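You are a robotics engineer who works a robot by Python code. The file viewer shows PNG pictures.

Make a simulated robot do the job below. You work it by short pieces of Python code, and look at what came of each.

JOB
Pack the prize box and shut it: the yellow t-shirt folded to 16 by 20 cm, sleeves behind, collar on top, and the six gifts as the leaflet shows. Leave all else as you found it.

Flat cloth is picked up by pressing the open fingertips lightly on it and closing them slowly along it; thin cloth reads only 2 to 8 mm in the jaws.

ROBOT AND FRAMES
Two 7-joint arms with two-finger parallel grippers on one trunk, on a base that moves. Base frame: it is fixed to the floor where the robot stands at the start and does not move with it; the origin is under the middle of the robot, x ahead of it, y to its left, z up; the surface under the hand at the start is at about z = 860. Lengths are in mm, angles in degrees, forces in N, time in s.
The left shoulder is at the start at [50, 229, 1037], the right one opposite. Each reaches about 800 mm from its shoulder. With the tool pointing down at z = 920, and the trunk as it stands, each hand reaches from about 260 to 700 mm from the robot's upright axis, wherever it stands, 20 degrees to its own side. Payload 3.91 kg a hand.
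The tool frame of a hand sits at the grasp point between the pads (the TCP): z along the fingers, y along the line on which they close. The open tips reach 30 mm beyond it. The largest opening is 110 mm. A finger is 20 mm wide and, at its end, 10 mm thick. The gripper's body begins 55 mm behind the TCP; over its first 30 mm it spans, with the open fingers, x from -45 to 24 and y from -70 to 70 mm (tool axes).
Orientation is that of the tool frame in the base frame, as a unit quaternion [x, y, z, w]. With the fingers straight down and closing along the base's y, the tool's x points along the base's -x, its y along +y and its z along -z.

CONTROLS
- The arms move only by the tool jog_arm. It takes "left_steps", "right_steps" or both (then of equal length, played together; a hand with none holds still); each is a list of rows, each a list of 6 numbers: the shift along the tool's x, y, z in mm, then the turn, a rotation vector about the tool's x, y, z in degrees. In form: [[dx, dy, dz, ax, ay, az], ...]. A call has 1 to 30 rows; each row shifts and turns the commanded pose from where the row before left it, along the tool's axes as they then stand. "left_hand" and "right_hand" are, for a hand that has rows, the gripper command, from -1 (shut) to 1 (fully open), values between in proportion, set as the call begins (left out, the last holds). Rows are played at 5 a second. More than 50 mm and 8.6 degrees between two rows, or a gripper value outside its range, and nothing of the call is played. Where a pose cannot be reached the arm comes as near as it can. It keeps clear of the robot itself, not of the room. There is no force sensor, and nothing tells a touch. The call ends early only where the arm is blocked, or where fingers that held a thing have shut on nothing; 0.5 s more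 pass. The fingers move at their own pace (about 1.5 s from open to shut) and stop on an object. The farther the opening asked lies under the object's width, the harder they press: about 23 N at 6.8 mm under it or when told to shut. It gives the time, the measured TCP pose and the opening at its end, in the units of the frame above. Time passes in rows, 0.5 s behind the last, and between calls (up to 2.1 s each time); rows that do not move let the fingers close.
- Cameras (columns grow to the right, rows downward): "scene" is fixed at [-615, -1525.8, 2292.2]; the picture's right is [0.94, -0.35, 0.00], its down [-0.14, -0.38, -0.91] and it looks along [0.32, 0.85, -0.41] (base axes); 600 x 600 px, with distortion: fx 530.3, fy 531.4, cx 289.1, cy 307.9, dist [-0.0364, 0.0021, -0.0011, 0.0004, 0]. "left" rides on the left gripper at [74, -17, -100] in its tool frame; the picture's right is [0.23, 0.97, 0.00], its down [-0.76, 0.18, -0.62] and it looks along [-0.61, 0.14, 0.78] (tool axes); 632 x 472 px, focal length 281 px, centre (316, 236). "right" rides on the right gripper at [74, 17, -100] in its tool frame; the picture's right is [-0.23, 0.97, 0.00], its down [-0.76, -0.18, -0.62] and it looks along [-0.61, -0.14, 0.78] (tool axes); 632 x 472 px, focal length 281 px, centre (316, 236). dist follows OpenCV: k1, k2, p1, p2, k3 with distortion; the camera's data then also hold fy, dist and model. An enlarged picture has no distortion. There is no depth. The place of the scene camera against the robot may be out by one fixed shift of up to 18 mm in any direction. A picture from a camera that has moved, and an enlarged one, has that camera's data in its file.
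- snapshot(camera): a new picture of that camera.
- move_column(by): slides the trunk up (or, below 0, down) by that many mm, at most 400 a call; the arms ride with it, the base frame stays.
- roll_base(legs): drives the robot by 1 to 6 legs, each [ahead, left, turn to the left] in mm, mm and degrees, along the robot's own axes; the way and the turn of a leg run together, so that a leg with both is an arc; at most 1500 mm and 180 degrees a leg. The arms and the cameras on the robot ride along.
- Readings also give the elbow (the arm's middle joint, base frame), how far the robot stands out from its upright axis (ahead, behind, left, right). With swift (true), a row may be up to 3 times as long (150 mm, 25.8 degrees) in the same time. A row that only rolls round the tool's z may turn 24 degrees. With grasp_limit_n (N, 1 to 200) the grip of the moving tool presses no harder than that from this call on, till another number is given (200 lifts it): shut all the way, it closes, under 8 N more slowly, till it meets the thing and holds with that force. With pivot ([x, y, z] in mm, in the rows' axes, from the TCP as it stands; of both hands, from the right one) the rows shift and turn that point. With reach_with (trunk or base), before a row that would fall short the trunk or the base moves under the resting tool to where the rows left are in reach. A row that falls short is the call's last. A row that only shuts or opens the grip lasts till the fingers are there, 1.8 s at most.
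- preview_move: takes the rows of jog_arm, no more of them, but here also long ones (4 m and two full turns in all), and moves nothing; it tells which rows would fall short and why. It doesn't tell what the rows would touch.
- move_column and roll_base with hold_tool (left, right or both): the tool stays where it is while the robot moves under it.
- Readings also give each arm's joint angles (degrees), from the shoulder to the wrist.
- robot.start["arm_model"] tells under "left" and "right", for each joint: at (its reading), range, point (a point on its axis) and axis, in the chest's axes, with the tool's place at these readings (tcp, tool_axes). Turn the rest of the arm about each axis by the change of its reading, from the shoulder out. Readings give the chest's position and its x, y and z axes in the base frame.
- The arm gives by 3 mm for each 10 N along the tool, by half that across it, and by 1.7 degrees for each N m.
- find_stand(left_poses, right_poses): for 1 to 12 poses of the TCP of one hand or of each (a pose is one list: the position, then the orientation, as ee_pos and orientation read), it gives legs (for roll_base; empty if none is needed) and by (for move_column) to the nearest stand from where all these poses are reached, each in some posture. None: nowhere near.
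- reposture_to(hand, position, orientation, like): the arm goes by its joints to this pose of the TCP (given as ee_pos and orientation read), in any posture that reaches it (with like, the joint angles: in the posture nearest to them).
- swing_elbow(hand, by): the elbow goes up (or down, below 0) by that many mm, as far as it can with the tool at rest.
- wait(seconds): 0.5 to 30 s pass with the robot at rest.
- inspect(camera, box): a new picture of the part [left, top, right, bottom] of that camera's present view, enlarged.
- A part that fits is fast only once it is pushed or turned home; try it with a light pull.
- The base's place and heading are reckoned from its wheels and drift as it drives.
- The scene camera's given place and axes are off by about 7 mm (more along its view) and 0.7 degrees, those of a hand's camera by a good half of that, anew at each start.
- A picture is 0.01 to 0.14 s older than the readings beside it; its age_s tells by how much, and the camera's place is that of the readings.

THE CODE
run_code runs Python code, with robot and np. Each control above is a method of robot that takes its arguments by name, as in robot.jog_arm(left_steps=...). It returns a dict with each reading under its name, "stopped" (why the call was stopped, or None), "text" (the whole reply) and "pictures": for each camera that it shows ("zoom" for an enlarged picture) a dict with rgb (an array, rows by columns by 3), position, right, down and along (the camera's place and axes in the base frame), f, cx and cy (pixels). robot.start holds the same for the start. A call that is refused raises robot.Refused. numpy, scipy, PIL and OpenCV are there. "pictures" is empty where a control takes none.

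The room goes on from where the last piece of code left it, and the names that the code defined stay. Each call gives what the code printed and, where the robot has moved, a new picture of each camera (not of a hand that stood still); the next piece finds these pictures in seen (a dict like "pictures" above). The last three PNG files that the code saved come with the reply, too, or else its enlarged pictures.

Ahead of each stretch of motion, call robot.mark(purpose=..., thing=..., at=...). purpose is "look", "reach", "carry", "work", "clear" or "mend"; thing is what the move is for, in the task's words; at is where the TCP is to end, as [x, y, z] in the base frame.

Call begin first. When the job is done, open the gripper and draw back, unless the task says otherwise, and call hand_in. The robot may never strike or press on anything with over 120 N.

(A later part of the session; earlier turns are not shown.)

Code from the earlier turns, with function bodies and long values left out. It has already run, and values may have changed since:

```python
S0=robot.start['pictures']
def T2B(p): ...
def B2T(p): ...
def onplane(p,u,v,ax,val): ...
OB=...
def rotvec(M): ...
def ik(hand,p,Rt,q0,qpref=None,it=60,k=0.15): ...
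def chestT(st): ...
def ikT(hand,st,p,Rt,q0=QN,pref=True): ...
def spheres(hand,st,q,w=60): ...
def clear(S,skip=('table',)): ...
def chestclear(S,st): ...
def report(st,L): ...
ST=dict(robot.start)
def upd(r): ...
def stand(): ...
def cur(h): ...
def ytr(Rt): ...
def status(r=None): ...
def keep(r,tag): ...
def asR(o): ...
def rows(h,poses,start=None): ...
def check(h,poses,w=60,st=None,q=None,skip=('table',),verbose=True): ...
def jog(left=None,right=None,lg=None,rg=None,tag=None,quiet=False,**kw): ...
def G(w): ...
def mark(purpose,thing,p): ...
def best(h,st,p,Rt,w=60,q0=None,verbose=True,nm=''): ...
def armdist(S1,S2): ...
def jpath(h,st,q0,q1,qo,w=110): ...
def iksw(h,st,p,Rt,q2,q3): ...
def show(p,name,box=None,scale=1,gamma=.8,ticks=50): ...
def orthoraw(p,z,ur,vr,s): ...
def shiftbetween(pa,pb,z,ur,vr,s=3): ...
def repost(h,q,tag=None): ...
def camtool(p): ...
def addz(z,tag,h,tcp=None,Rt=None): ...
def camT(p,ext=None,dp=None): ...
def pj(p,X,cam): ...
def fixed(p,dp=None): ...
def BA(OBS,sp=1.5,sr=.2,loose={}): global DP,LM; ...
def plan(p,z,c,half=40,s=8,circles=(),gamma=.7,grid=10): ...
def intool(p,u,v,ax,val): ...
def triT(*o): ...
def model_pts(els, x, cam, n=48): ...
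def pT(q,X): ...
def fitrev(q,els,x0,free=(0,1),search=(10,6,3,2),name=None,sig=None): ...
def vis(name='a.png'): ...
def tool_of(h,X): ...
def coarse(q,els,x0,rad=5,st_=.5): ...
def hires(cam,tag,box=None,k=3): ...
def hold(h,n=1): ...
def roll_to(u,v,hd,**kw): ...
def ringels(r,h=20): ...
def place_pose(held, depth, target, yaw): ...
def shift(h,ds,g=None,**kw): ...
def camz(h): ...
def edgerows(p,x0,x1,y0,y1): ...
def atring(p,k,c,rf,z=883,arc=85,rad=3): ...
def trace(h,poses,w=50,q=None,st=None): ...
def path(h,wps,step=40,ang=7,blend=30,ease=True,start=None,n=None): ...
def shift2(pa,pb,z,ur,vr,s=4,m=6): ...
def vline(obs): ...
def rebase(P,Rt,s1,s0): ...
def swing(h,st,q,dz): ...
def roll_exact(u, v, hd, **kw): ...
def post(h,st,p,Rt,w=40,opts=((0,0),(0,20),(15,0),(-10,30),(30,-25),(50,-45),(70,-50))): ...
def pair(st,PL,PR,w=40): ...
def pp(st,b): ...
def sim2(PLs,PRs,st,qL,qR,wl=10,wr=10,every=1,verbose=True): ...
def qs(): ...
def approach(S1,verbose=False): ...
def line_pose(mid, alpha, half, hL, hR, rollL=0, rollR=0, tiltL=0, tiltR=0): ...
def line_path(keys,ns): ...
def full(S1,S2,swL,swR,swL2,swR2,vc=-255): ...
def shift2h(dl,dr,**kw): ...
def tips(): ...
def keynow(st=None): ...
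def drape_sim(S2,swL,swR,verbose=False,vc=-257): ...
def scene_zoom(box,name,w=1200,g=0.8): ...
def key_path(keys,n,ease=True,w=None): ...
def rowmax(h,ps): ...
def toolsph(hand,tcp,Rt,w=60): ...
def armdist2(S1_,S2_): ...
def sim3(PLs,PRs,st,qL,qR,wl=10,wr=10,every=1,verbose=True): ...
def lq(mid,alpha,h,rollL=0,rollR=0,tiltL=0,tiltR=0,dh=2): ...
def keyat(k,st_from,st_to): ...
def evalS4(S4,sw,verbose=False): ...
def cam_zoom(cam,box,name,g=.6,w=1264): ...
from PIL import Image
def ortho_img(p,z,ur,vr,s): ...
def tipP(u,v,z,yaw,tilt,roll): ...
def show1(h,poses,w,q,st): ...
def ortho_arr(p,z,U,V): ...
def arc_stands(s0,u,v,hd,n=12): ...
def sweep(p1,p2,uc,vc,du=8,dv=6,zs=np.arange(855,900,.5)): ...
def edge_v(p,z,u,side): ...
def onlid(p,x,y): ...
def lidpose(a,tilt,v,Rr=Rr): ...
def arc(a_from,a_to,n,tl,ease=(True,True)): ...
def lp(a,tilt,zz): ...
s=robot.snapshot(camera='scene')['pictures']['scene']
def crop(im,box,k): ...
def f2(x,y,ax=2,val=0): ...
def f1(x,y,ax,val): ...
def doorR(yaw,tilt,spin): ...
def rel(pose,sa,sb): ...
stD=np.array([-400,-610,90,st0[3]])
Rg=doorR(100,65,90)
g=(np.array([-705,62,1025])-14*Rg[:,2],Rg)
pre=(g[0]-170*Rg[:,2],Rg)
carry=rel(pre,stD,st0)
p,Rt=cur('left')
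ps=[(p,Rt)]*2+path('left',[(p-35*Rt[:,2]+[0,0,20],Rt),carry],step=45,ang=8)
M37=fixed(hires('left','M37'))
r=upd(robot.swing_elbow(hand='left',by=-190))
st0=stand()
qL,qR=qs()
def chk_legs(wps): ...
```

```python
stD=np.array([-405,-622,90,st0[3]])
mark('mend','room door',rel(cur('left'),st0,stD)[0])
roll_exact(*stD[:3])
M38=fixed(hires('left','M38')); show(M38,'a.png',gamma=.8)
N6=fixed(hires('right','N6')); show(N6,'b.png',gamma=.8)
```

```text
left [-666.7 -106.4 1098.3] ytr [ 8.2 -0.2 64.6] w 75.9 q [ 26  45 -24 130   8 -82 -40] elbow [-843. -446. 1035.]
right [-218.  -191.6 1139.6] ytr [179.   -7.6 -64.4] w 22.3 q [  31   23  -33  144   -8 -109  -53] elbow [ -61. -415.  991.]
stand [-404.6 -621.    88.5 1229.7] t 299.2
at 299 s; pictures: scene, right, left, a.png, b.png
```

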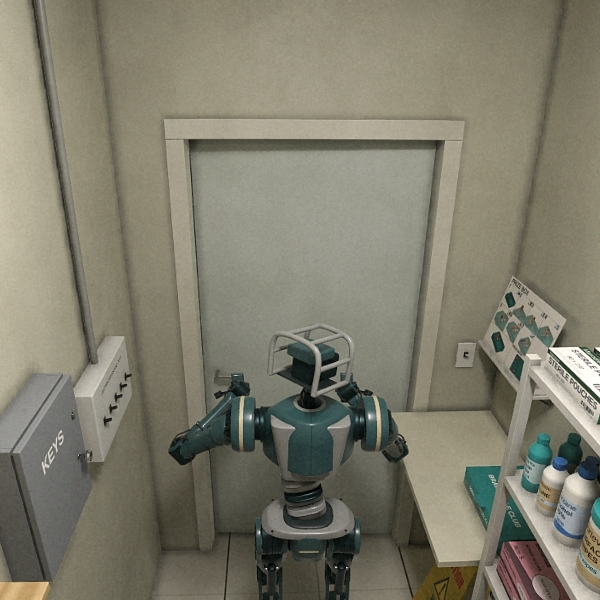

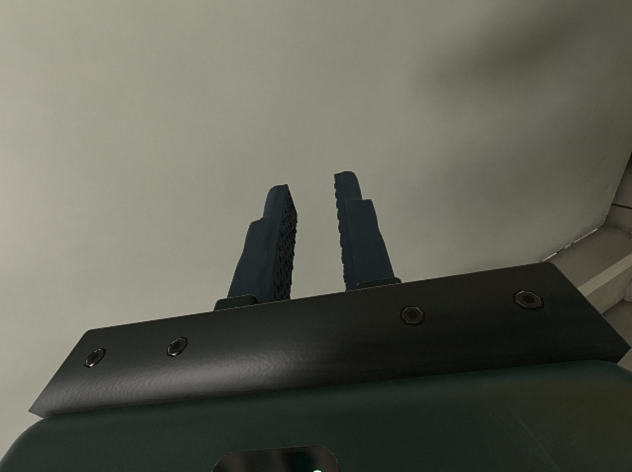

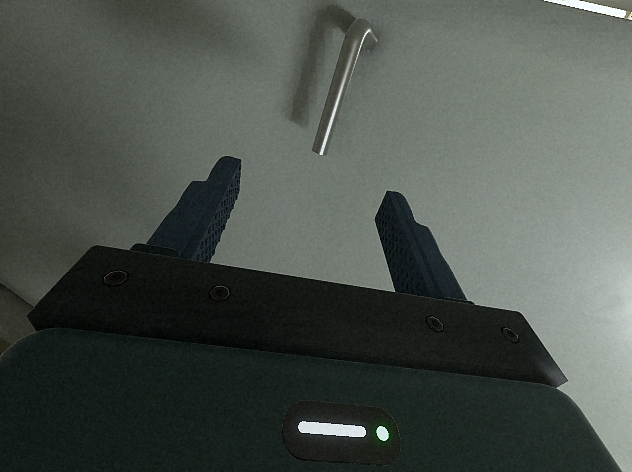

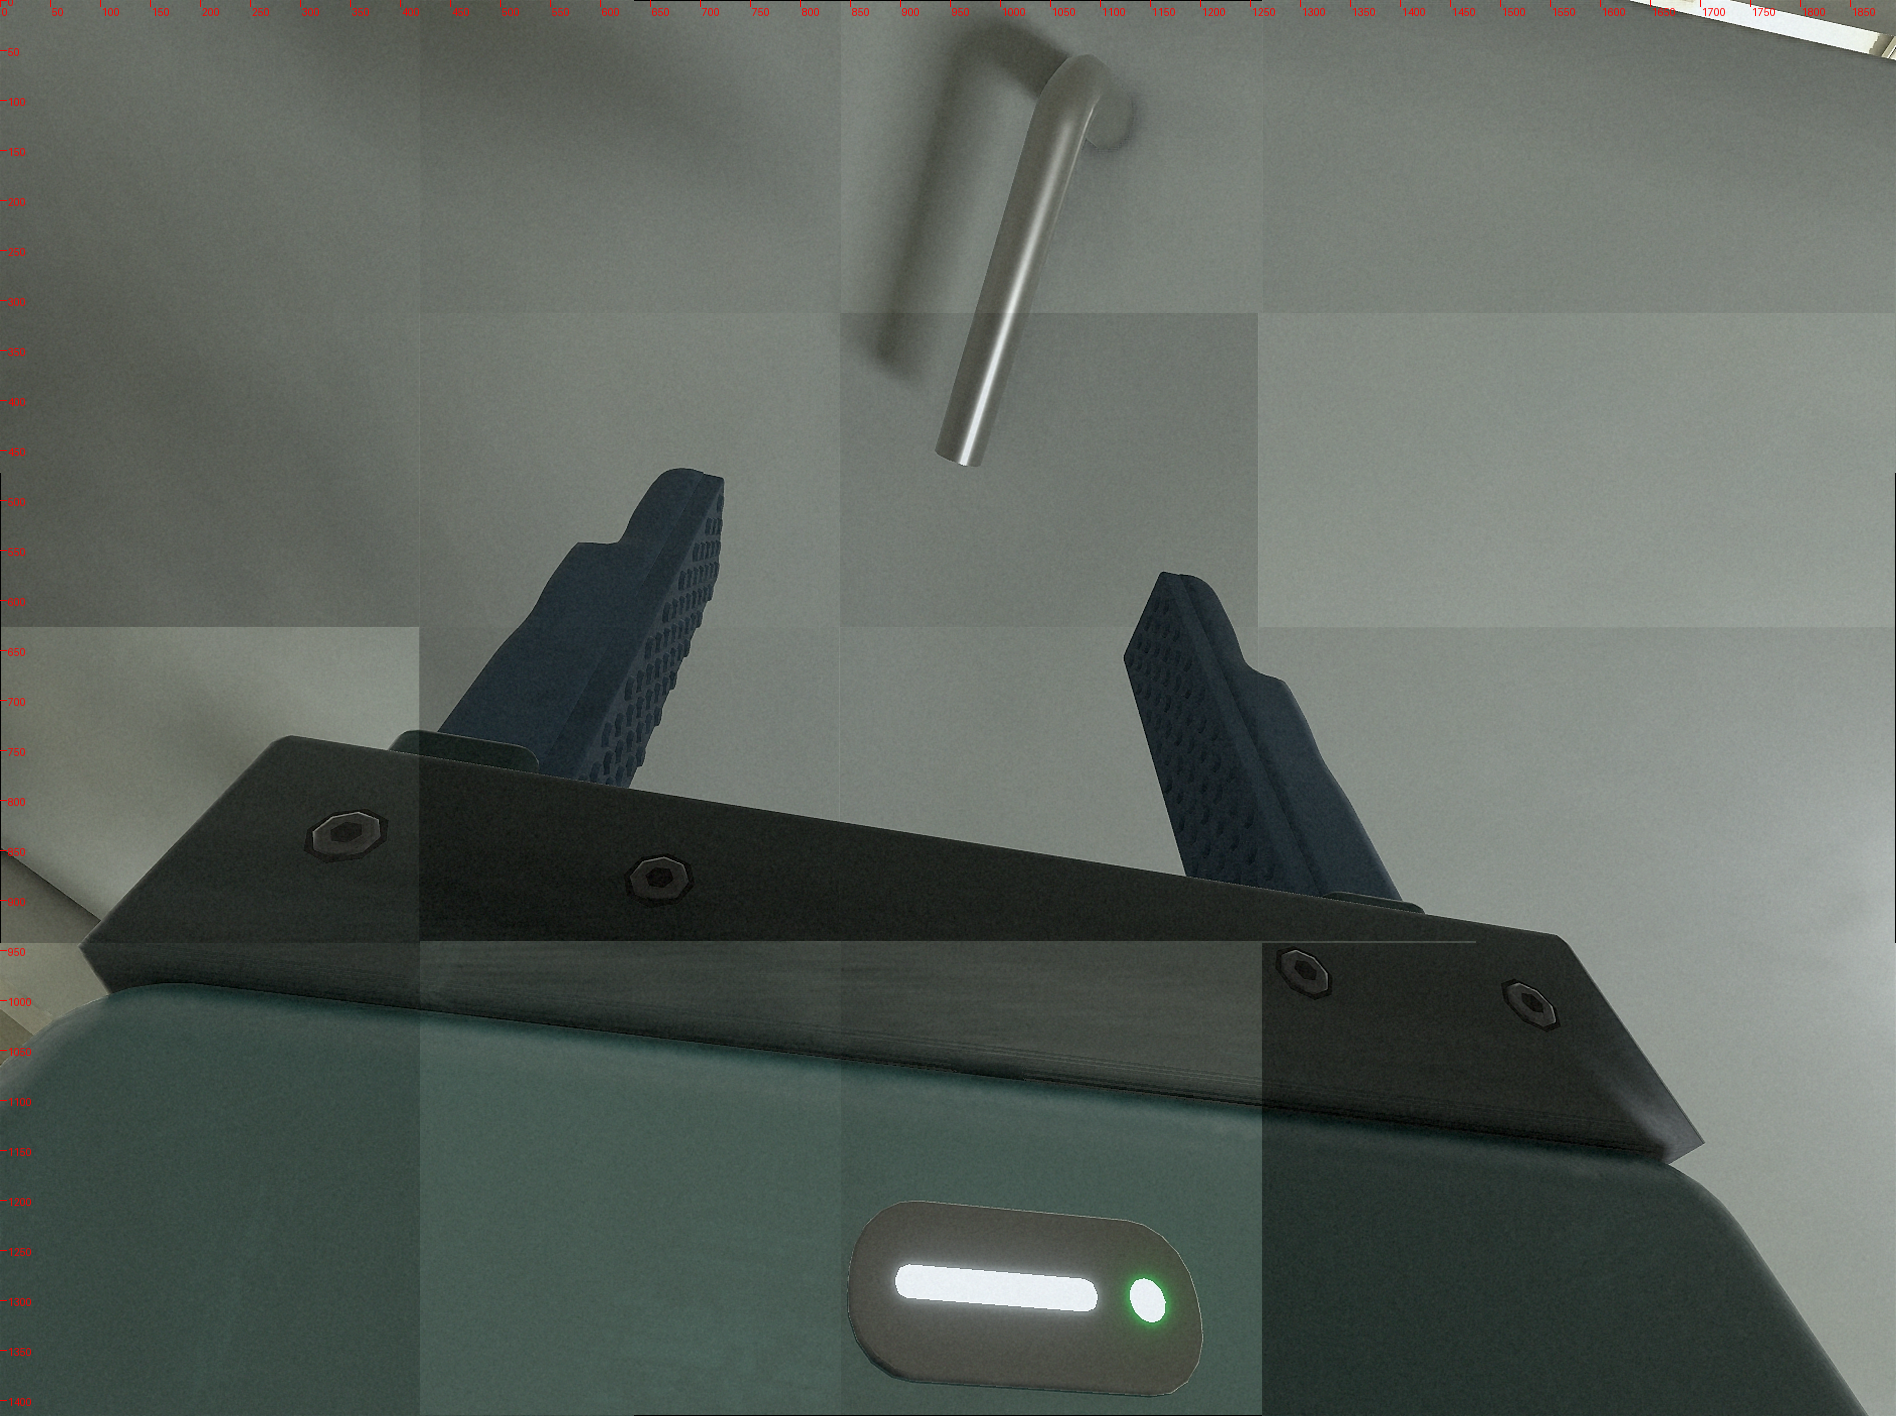

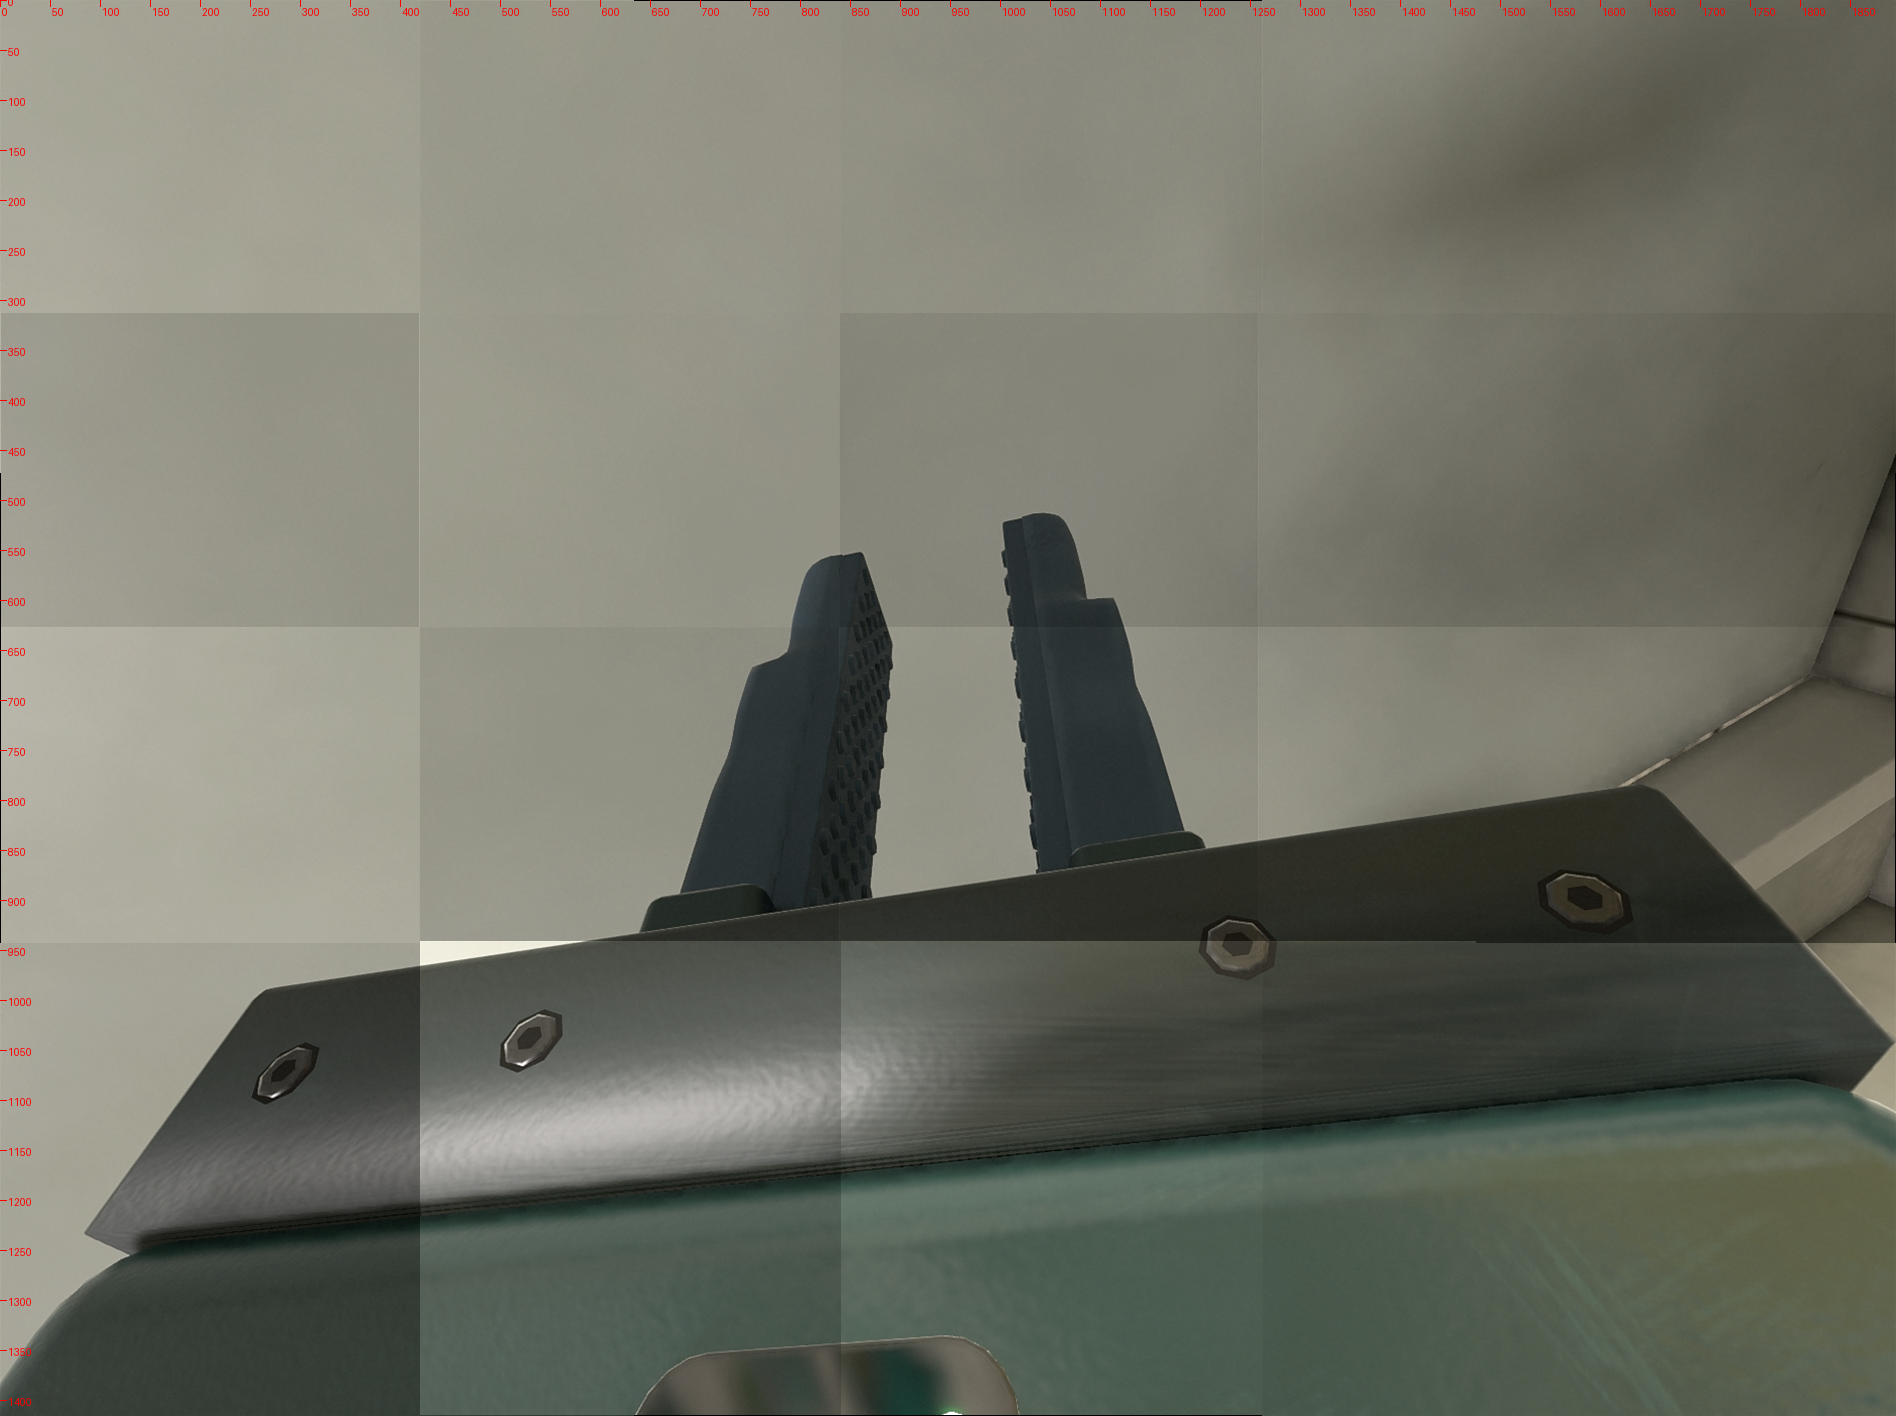

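```python
print(B2T(M38['position']))
for zz in (1010,1020,1025,1030,1040):
    e=onplane(M38,958,457,2,zz); l=onplane(M38,1075,82,2,zz); ro=onplane(M38,1107,118,2,zz); print(zz,e.round(),l.round(),ro.round(),np.linalg.norm(e-l).round())
for vv in (40,55,70):
    e=onplane(M38,958,457,1,vv-5); l=onplane(M38,1075,82,1,vv); print(vv,e.round(),l.round(),np.linalg.norm(e-l).round())
Z3=scene_zoom((200,350,270,420),'b.png')
p,Rt=cur('left')
for sy in (-1,1):
    X=p+Rt@np.array([0,sy*43,28]); d=T2B(X)-Z3['position']; print(X.round(),2*(Z3['cx']+Z3['f']*(d@Z3['right'])/(d@Z3['along'])).round(),2*(Z3['cy']+Z3['f']*(d@Z3['down'])/(d@Z3['along'])).round())
```

```text
[-725.03 -214.47 1127.17]
1010 [-639.  133. 1010.] [-775.  139. 1010.] [-774.  192. 1010.] 137.0
1020 [-646.  104. 1020.] [-771.  109. 1020.] [-770.  158. 1020.] 125.0
1025 [-650.   89. 1025.] [-769.   94. 1025.] [-768.  140. 1025.] 119.0
1030 [-653.   74. 1030.] [-767.   79. 1030.] [-766.  123. 1030.] 113.0
1040 [-661.   44. 1040.] [-762.   49. 1040.] [-762.   88. 1040.] 102.0
40 [-663.   35. 1043.] [-761.   40. 1043.] 98.0
55 [-659.   50. 1038.] [-763.   55. 1038.] 104.0
70 [-655.   65. 1033.] [-765.   70. 1033.] 110.0
[-668. -100. 1047.] 650.0 714.0
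[-673.  -63. 1125.] 624.0 370.0
at 299 s; pictures: b.png
```

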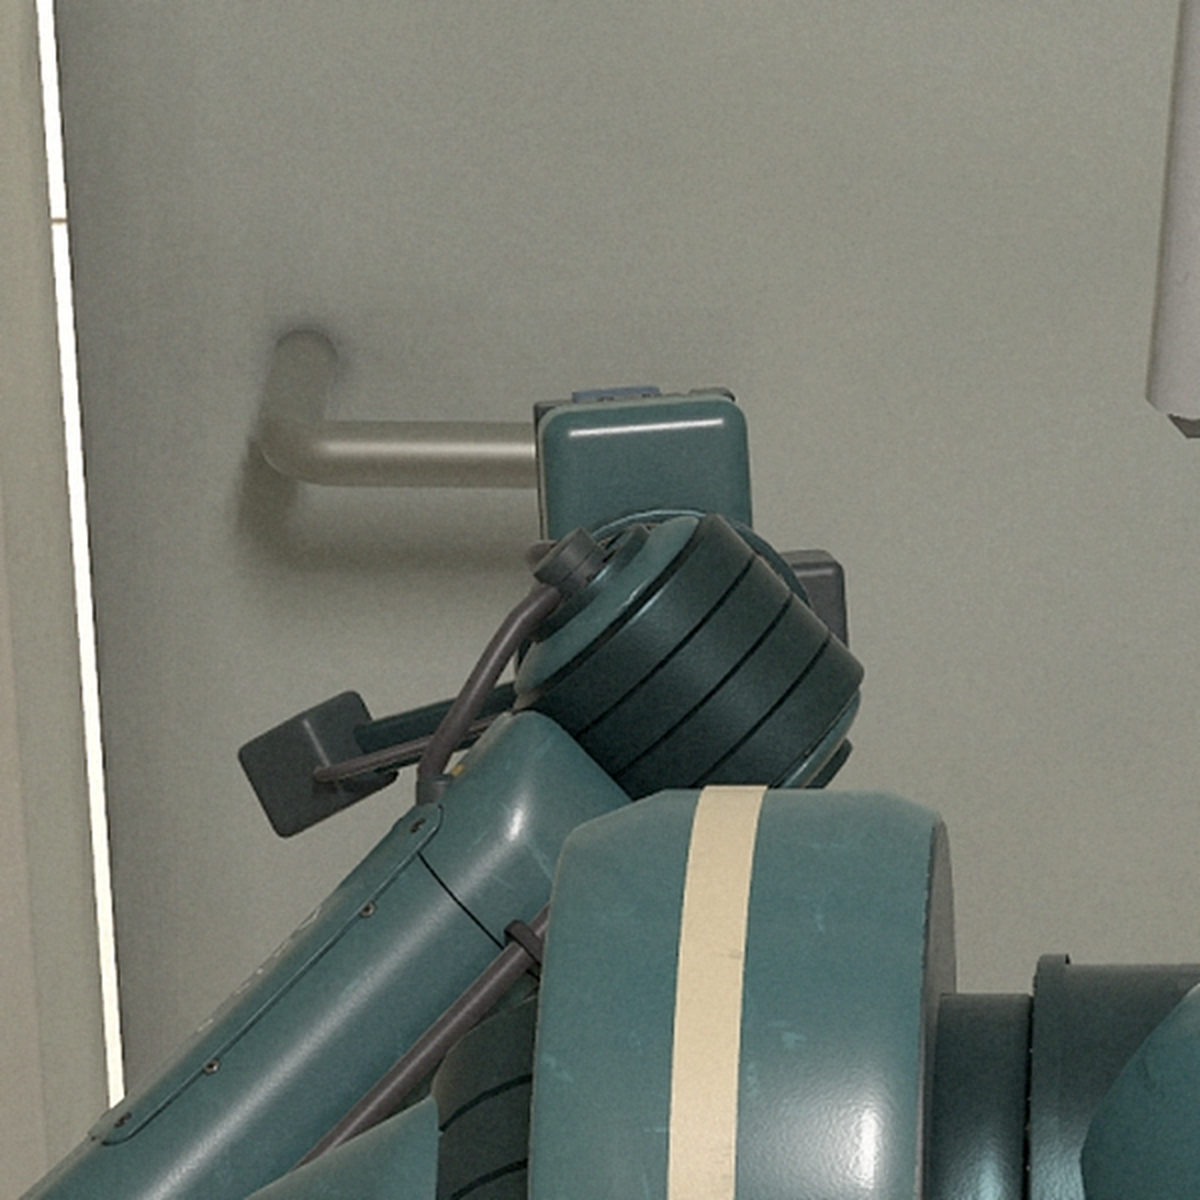

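```python
OB['door']=([-850,120,0],[125,200,2500])
Rg=doorR(92,72,90); bar=np.array([-712,85,1027.]); near=(bar-58*Rg[:,2],Rg)
ps=path('left',[near],step=40); check('left',ps,60)
mark('mend','room door',bar-14*Rg[:,2])
jog(left=ps,lg=G(52))
M39=fixed(hires('left','M39')); show(M39,'a.png',gamma=.8)
```

```text
left rows 7 clear (52, 'door', 19, 6) ikerr 0.0 chest 177 margin 17 q_end [ 32.  41. -28.  96.   8. -44. -48.]
left [-710.3   29.1 1044.8] ytr [ 2.   0.  72.1] w 52.0 q [ 32  41 -28  96   8 -44 -47] elbow [-825. -419. 1035.]
right [-218.2 -191.9 1139.7] ytr [179.   -7.6 -64.4] w 22.3 q [  31   23  -33  144   -8 -109  -53] elbow [ -61. -415.  991.]
stand [-404.8 -621.3   88.5 1229.7] t 301.0
at 301 s; pictures: scene, left, a.png
```

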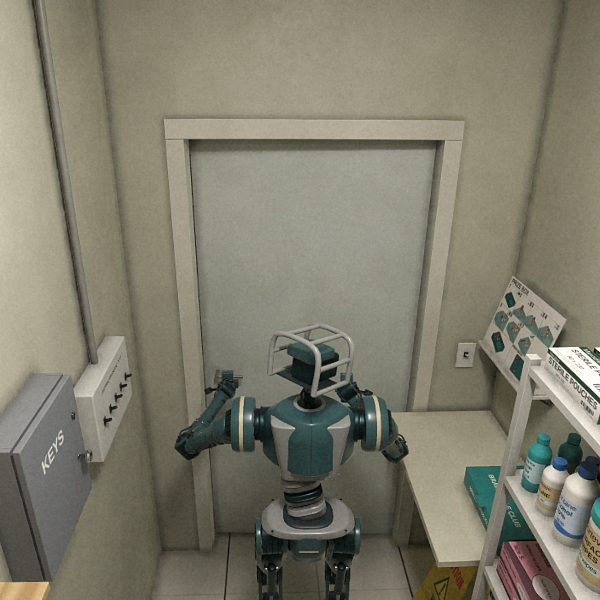

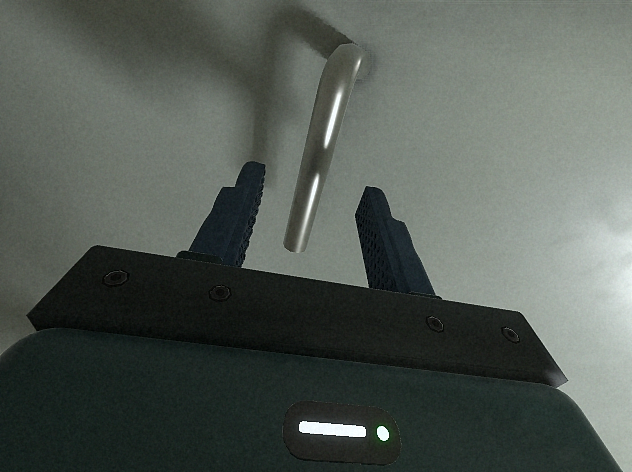

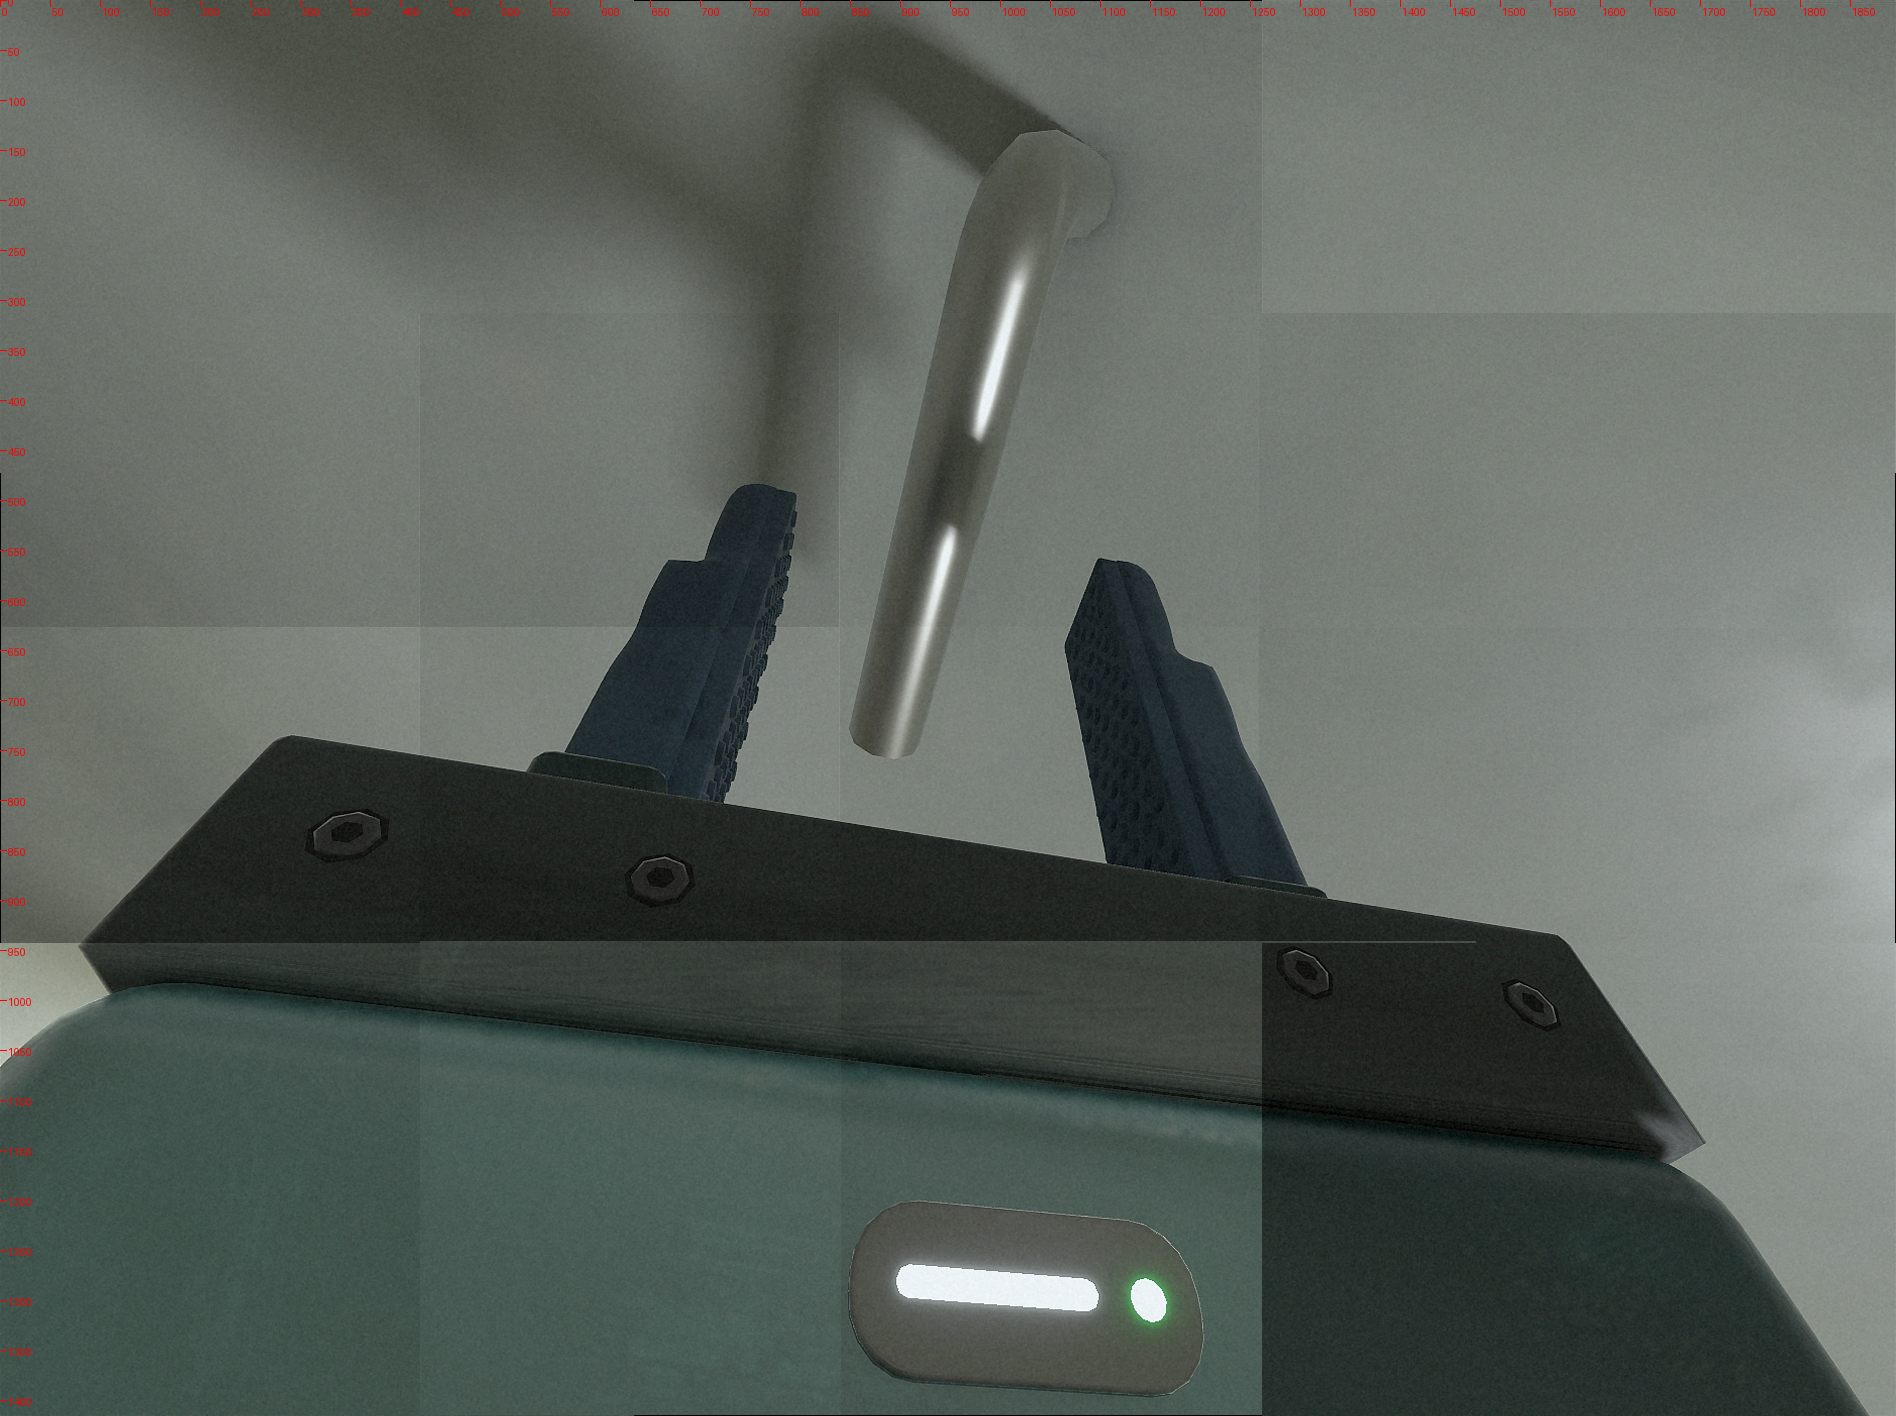

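```python
e,err=triT((M38,958,458),(M39,884,741)); ro,er2=triT((M38,1106,119),(M39,1070,192)); print(e,err,ro,er2)
p,Rt=cur('left'); print('end in tool',(Rt.T@(e-p)).round(1), 'mid',onplane(M39,990,330,2,e[2]).round(1))
# shift of the lever in the scene picture, start vs now, to sub-pixel
from scipy.ndimage import shift as ndshift
A_=S0['scene']['rgb'].astype(float).mean(2); B_=s['rgb'].astype(float).mean(2)
best=[]
for dy in np.arange(3,5.5,.1):
    for dx in np.arange(-1.2,.6,.1):
        a_=A_[370:393,211:248]; b_=ndshift(B_[355:410,195:265],(dy,dx),order=3)[15:38,16:53]; best.append((np.corrcoef(a_.ravel(),b_.ravel())[0,1],dy,dx))
c_,dy,dx=max(best); print(c_,dy,dx, onplane(s,229+dx,376.3+dy,2,1025)-onplane(s,229,376.3,2,1025))
```

```text
[-650.7   82.7 1027.1] [0. 0.] [-767.3  138.  1025.5] [0.1 0.1]
end in tool [-61.4  -1.   54.5] mid [-747.    84.4 1027.1]
0.7826640456122541 4.100000000000001 -0.19999999999999907 [  1.51 -35.15   0.  ]
at 301 s; pictures: none, as the robot has not moved
```

```python
tgt=(p+Rt@np.array([0,-1,45.]),Rt)
mark('mend','room door',tgt[0])
jog(left=path('left',[tgt],step=22),quiet=True)
r=upd(robot.jog_arm(left_steps=[[0]*6],left_hand=-1)); status(r)
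```

```text
left [-711.9   71.9 1031. ] ytr [ 0.9 -1.  72. ] w 17.7 q [ 38  36 -31  83   9 -38 -50] elbow [-803. -389. 1040.]
right [-218.2 -192.  1139.7] ytr [179.   -7.6 -64.4] w 22.3 q [  31   23  -33  144   -8 -109  -53] elbow [ -61. -415.  991.]
stand [-404.7 -621.4   88.5 1229.7] t 303.4
at 303 s; pictures: scene, left
```

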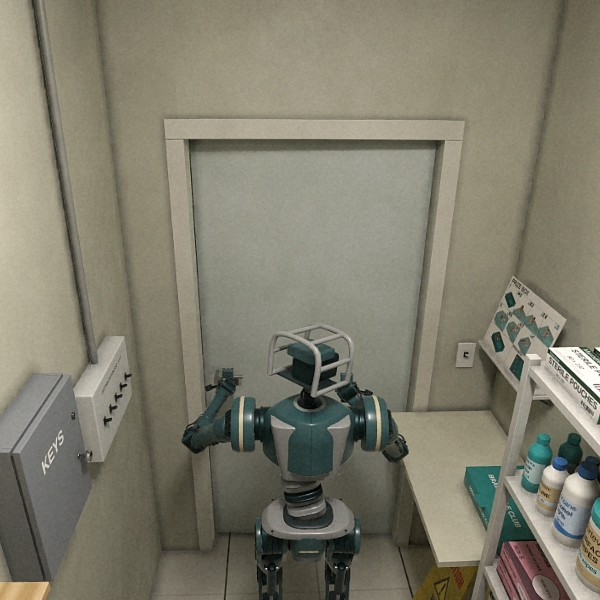

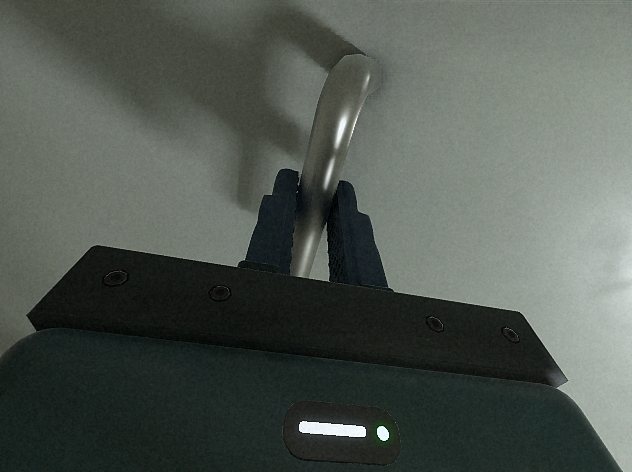

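```python
p,Rt=cur('left'); tgt=(p+np.array([-0.8,-38,0]),Rt)
mark('mend','room door',tgt[0])
jog(left=path('left',[tgt],step=8))
s2=robot.snapshot(camera='scene')['pictures']['scene']
box=(170,470,290,570); I=Image.new('RGB',(120*7*2,100*7)); I.paste(crop(S0['scene']['rgb'],box,7),(0,0)); I.paste(crop(s2['rgb'],box,7),(840,0)); I.save('a.png')
Z4=scene_zoom((150,490,260,600),'b.png')
def edge(im,x0,x1):
    c=im[524:545,x0:x1].astype(float).mean((1,2)); g=np.diff(c); i=g.argmax(); w=g[i-1:i+2].clip(0); return 524+.5+(w@np.arange(i-1,i+2))/w.sum()
for nm,im in (('start',S0['scene']['rgb']),('ajar',s['rgb']),('now',s2['rgb'])): print(nm,edge(im,217,227).round(2),edge(im,232,244).round(2))
```

```text
left [-709.2   35.7 1031.2] ytr [ 1.8 -0.1 72.3] w 17.7 q [ 32  40 -29  93   7 -42 -47] elbow [-820. -417. 1031.]
right [-217.4 -191.4 1139.3] ytr [178.9  -7.7 -64.4] w 22.3 q [  31   23  -33  144   -8 -109  -53] elbow [ -61. -415.  990.]
stand [-403.9 -620.9   88.5 1229.6] t 305.1
start 538.87 541.82
ajar 533.67 536.49
now 541.71 541.75
at 305 s; pictures: scene, left, a.png, b.png
```

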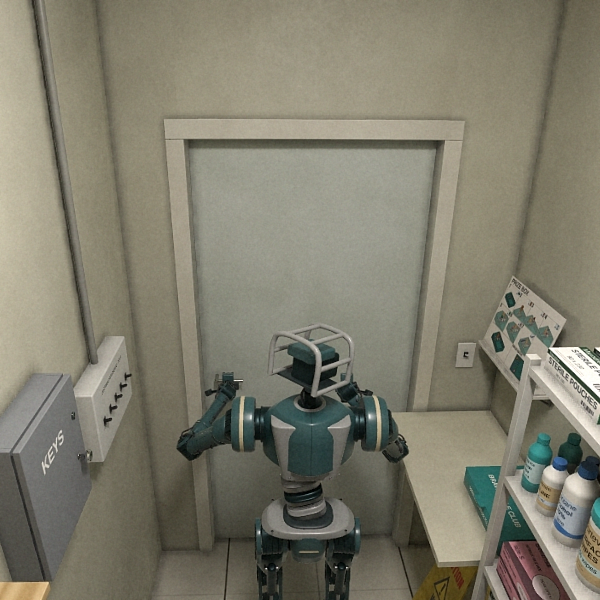

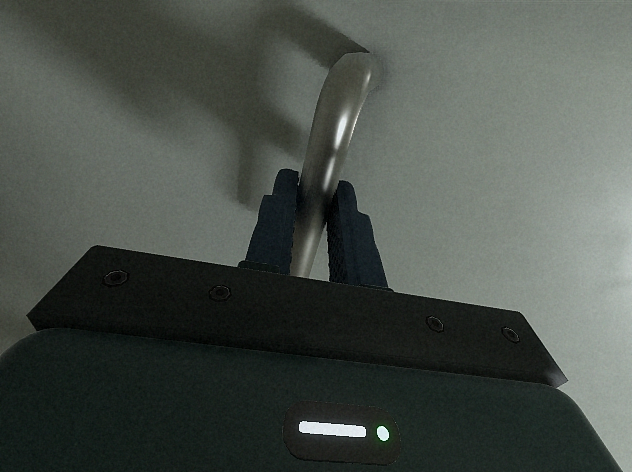

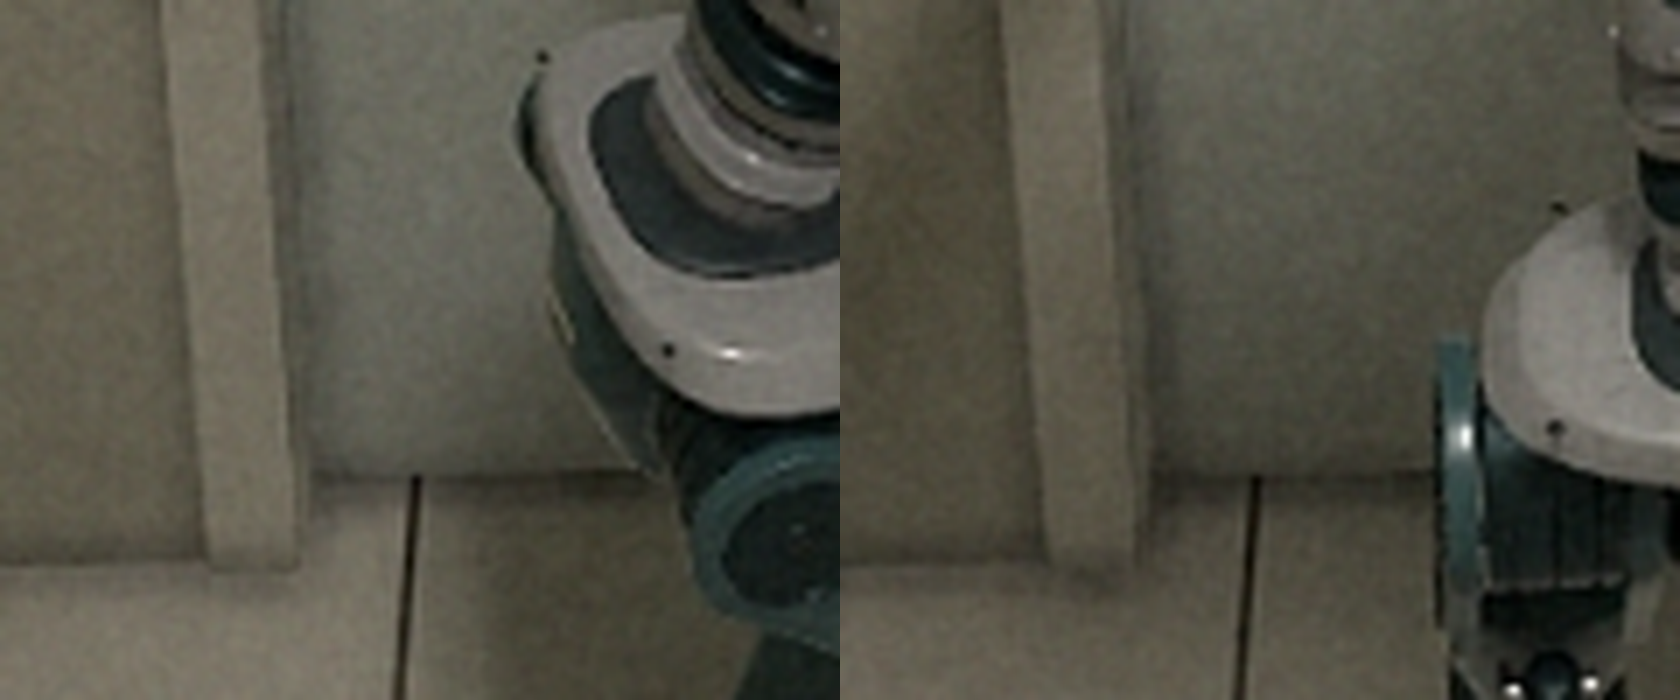

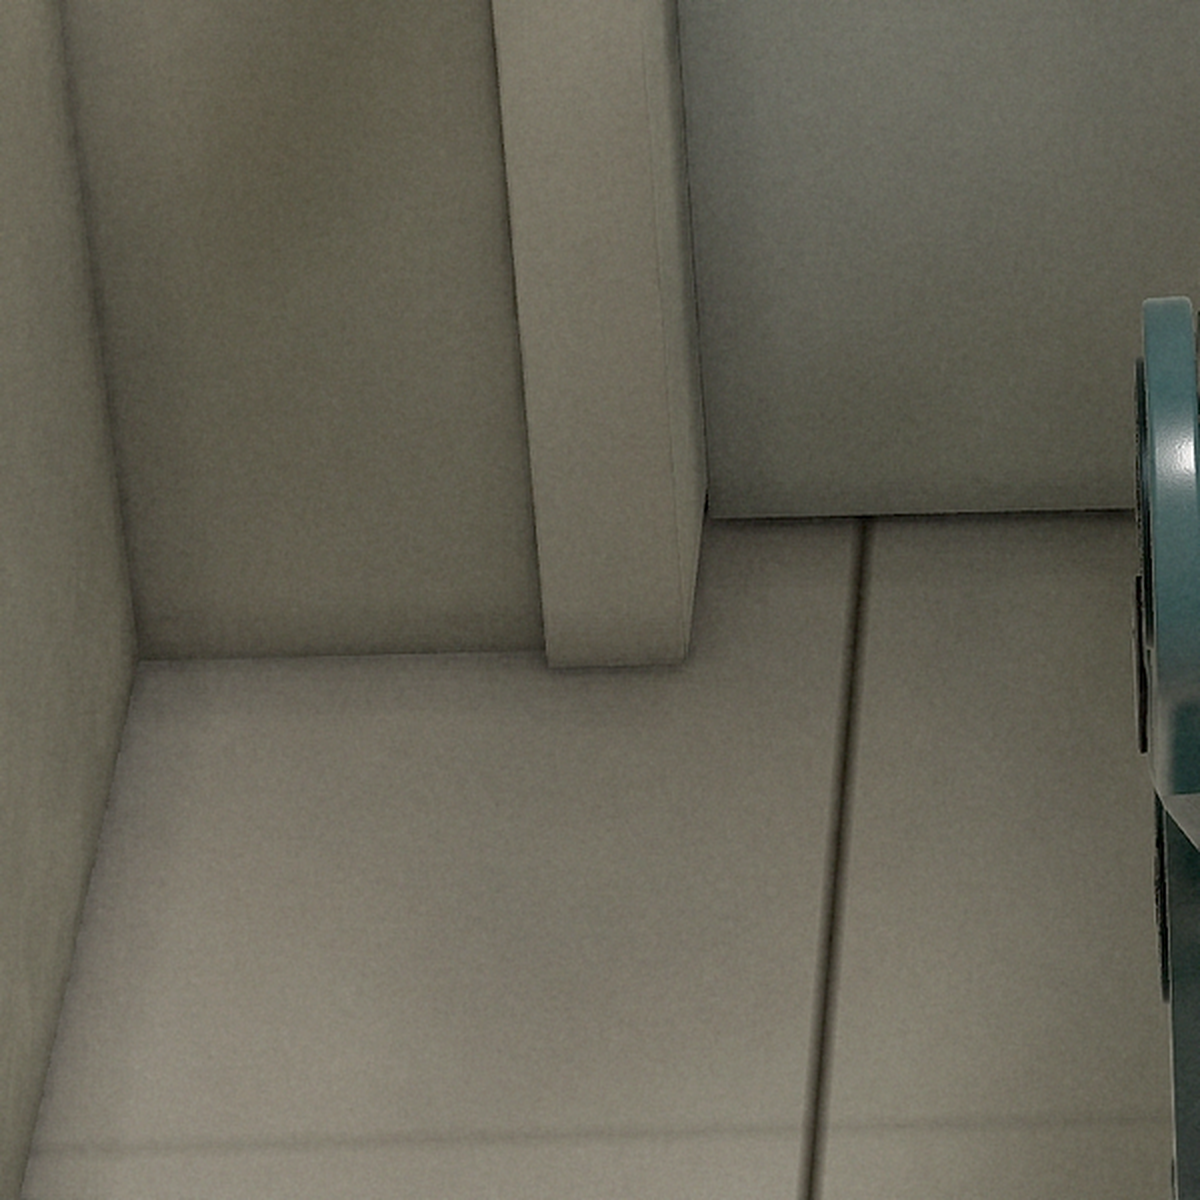

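```python
p,Rt=cur('left'); tgt=(p-130*Rt[:,2],Rt)
ps=[(p,Rt)]*2+path('left',[tgt],step=35); check('left',ps,110)
mark('clear','room door',tgt[0])
pr=cur('right')
jog(left=ps,right=[pr]*len(ps),lg=1,rg=1)
s3=robot.snapshot(camera='scene')['pictures']['scene']
I=Image.new('RGB',(1800,900)); I.paste(Image.fromarray(S0['scene']['rgb']).resize((900,900),Image.LANCZOS),(0,0)); I.paste(Image.fromarray(s3['rgb']).resize((900,900),Image.LANCZOS),(900,0)); I.save('a.png')
box=(390,260,600,600); I=Image.new('RGB',(210*4*2,340*4)); I.paste(crop(S0['scene']['rgb'],box,4),(0,0)); I.paste(crop(s3['rgb'],box,4),(840,0)); I.save('b.png')
z=scene_zoom((440,450,560,570),'c.png')
```

```text
left rows 8 clear (39, 'door', 19, 0) ikerr 0.0 chest 203 margin 20 q_end [ 12.  54. -18. 124.   6. -55. -37.]
left [-708.   -90.  1070.7] ytr [ 1.5 -0.8 72.3] w 109.9 q [ 12  54 -18 125   6 -55 -37] elbow [-879. -501. 1051.]
right [-218.4 -192.  1139.9] ytr [179.   -7.6 -64.4] w 109.9 q [  31   23  -33  144   -8 -109  -53] elbow [ -61. -415.  991.]
stand [-404.7 -621.4   88.5 1229.5] t 308.5
at 308 s; pictures: scene, right, left, a.png, b.png, c.png
```

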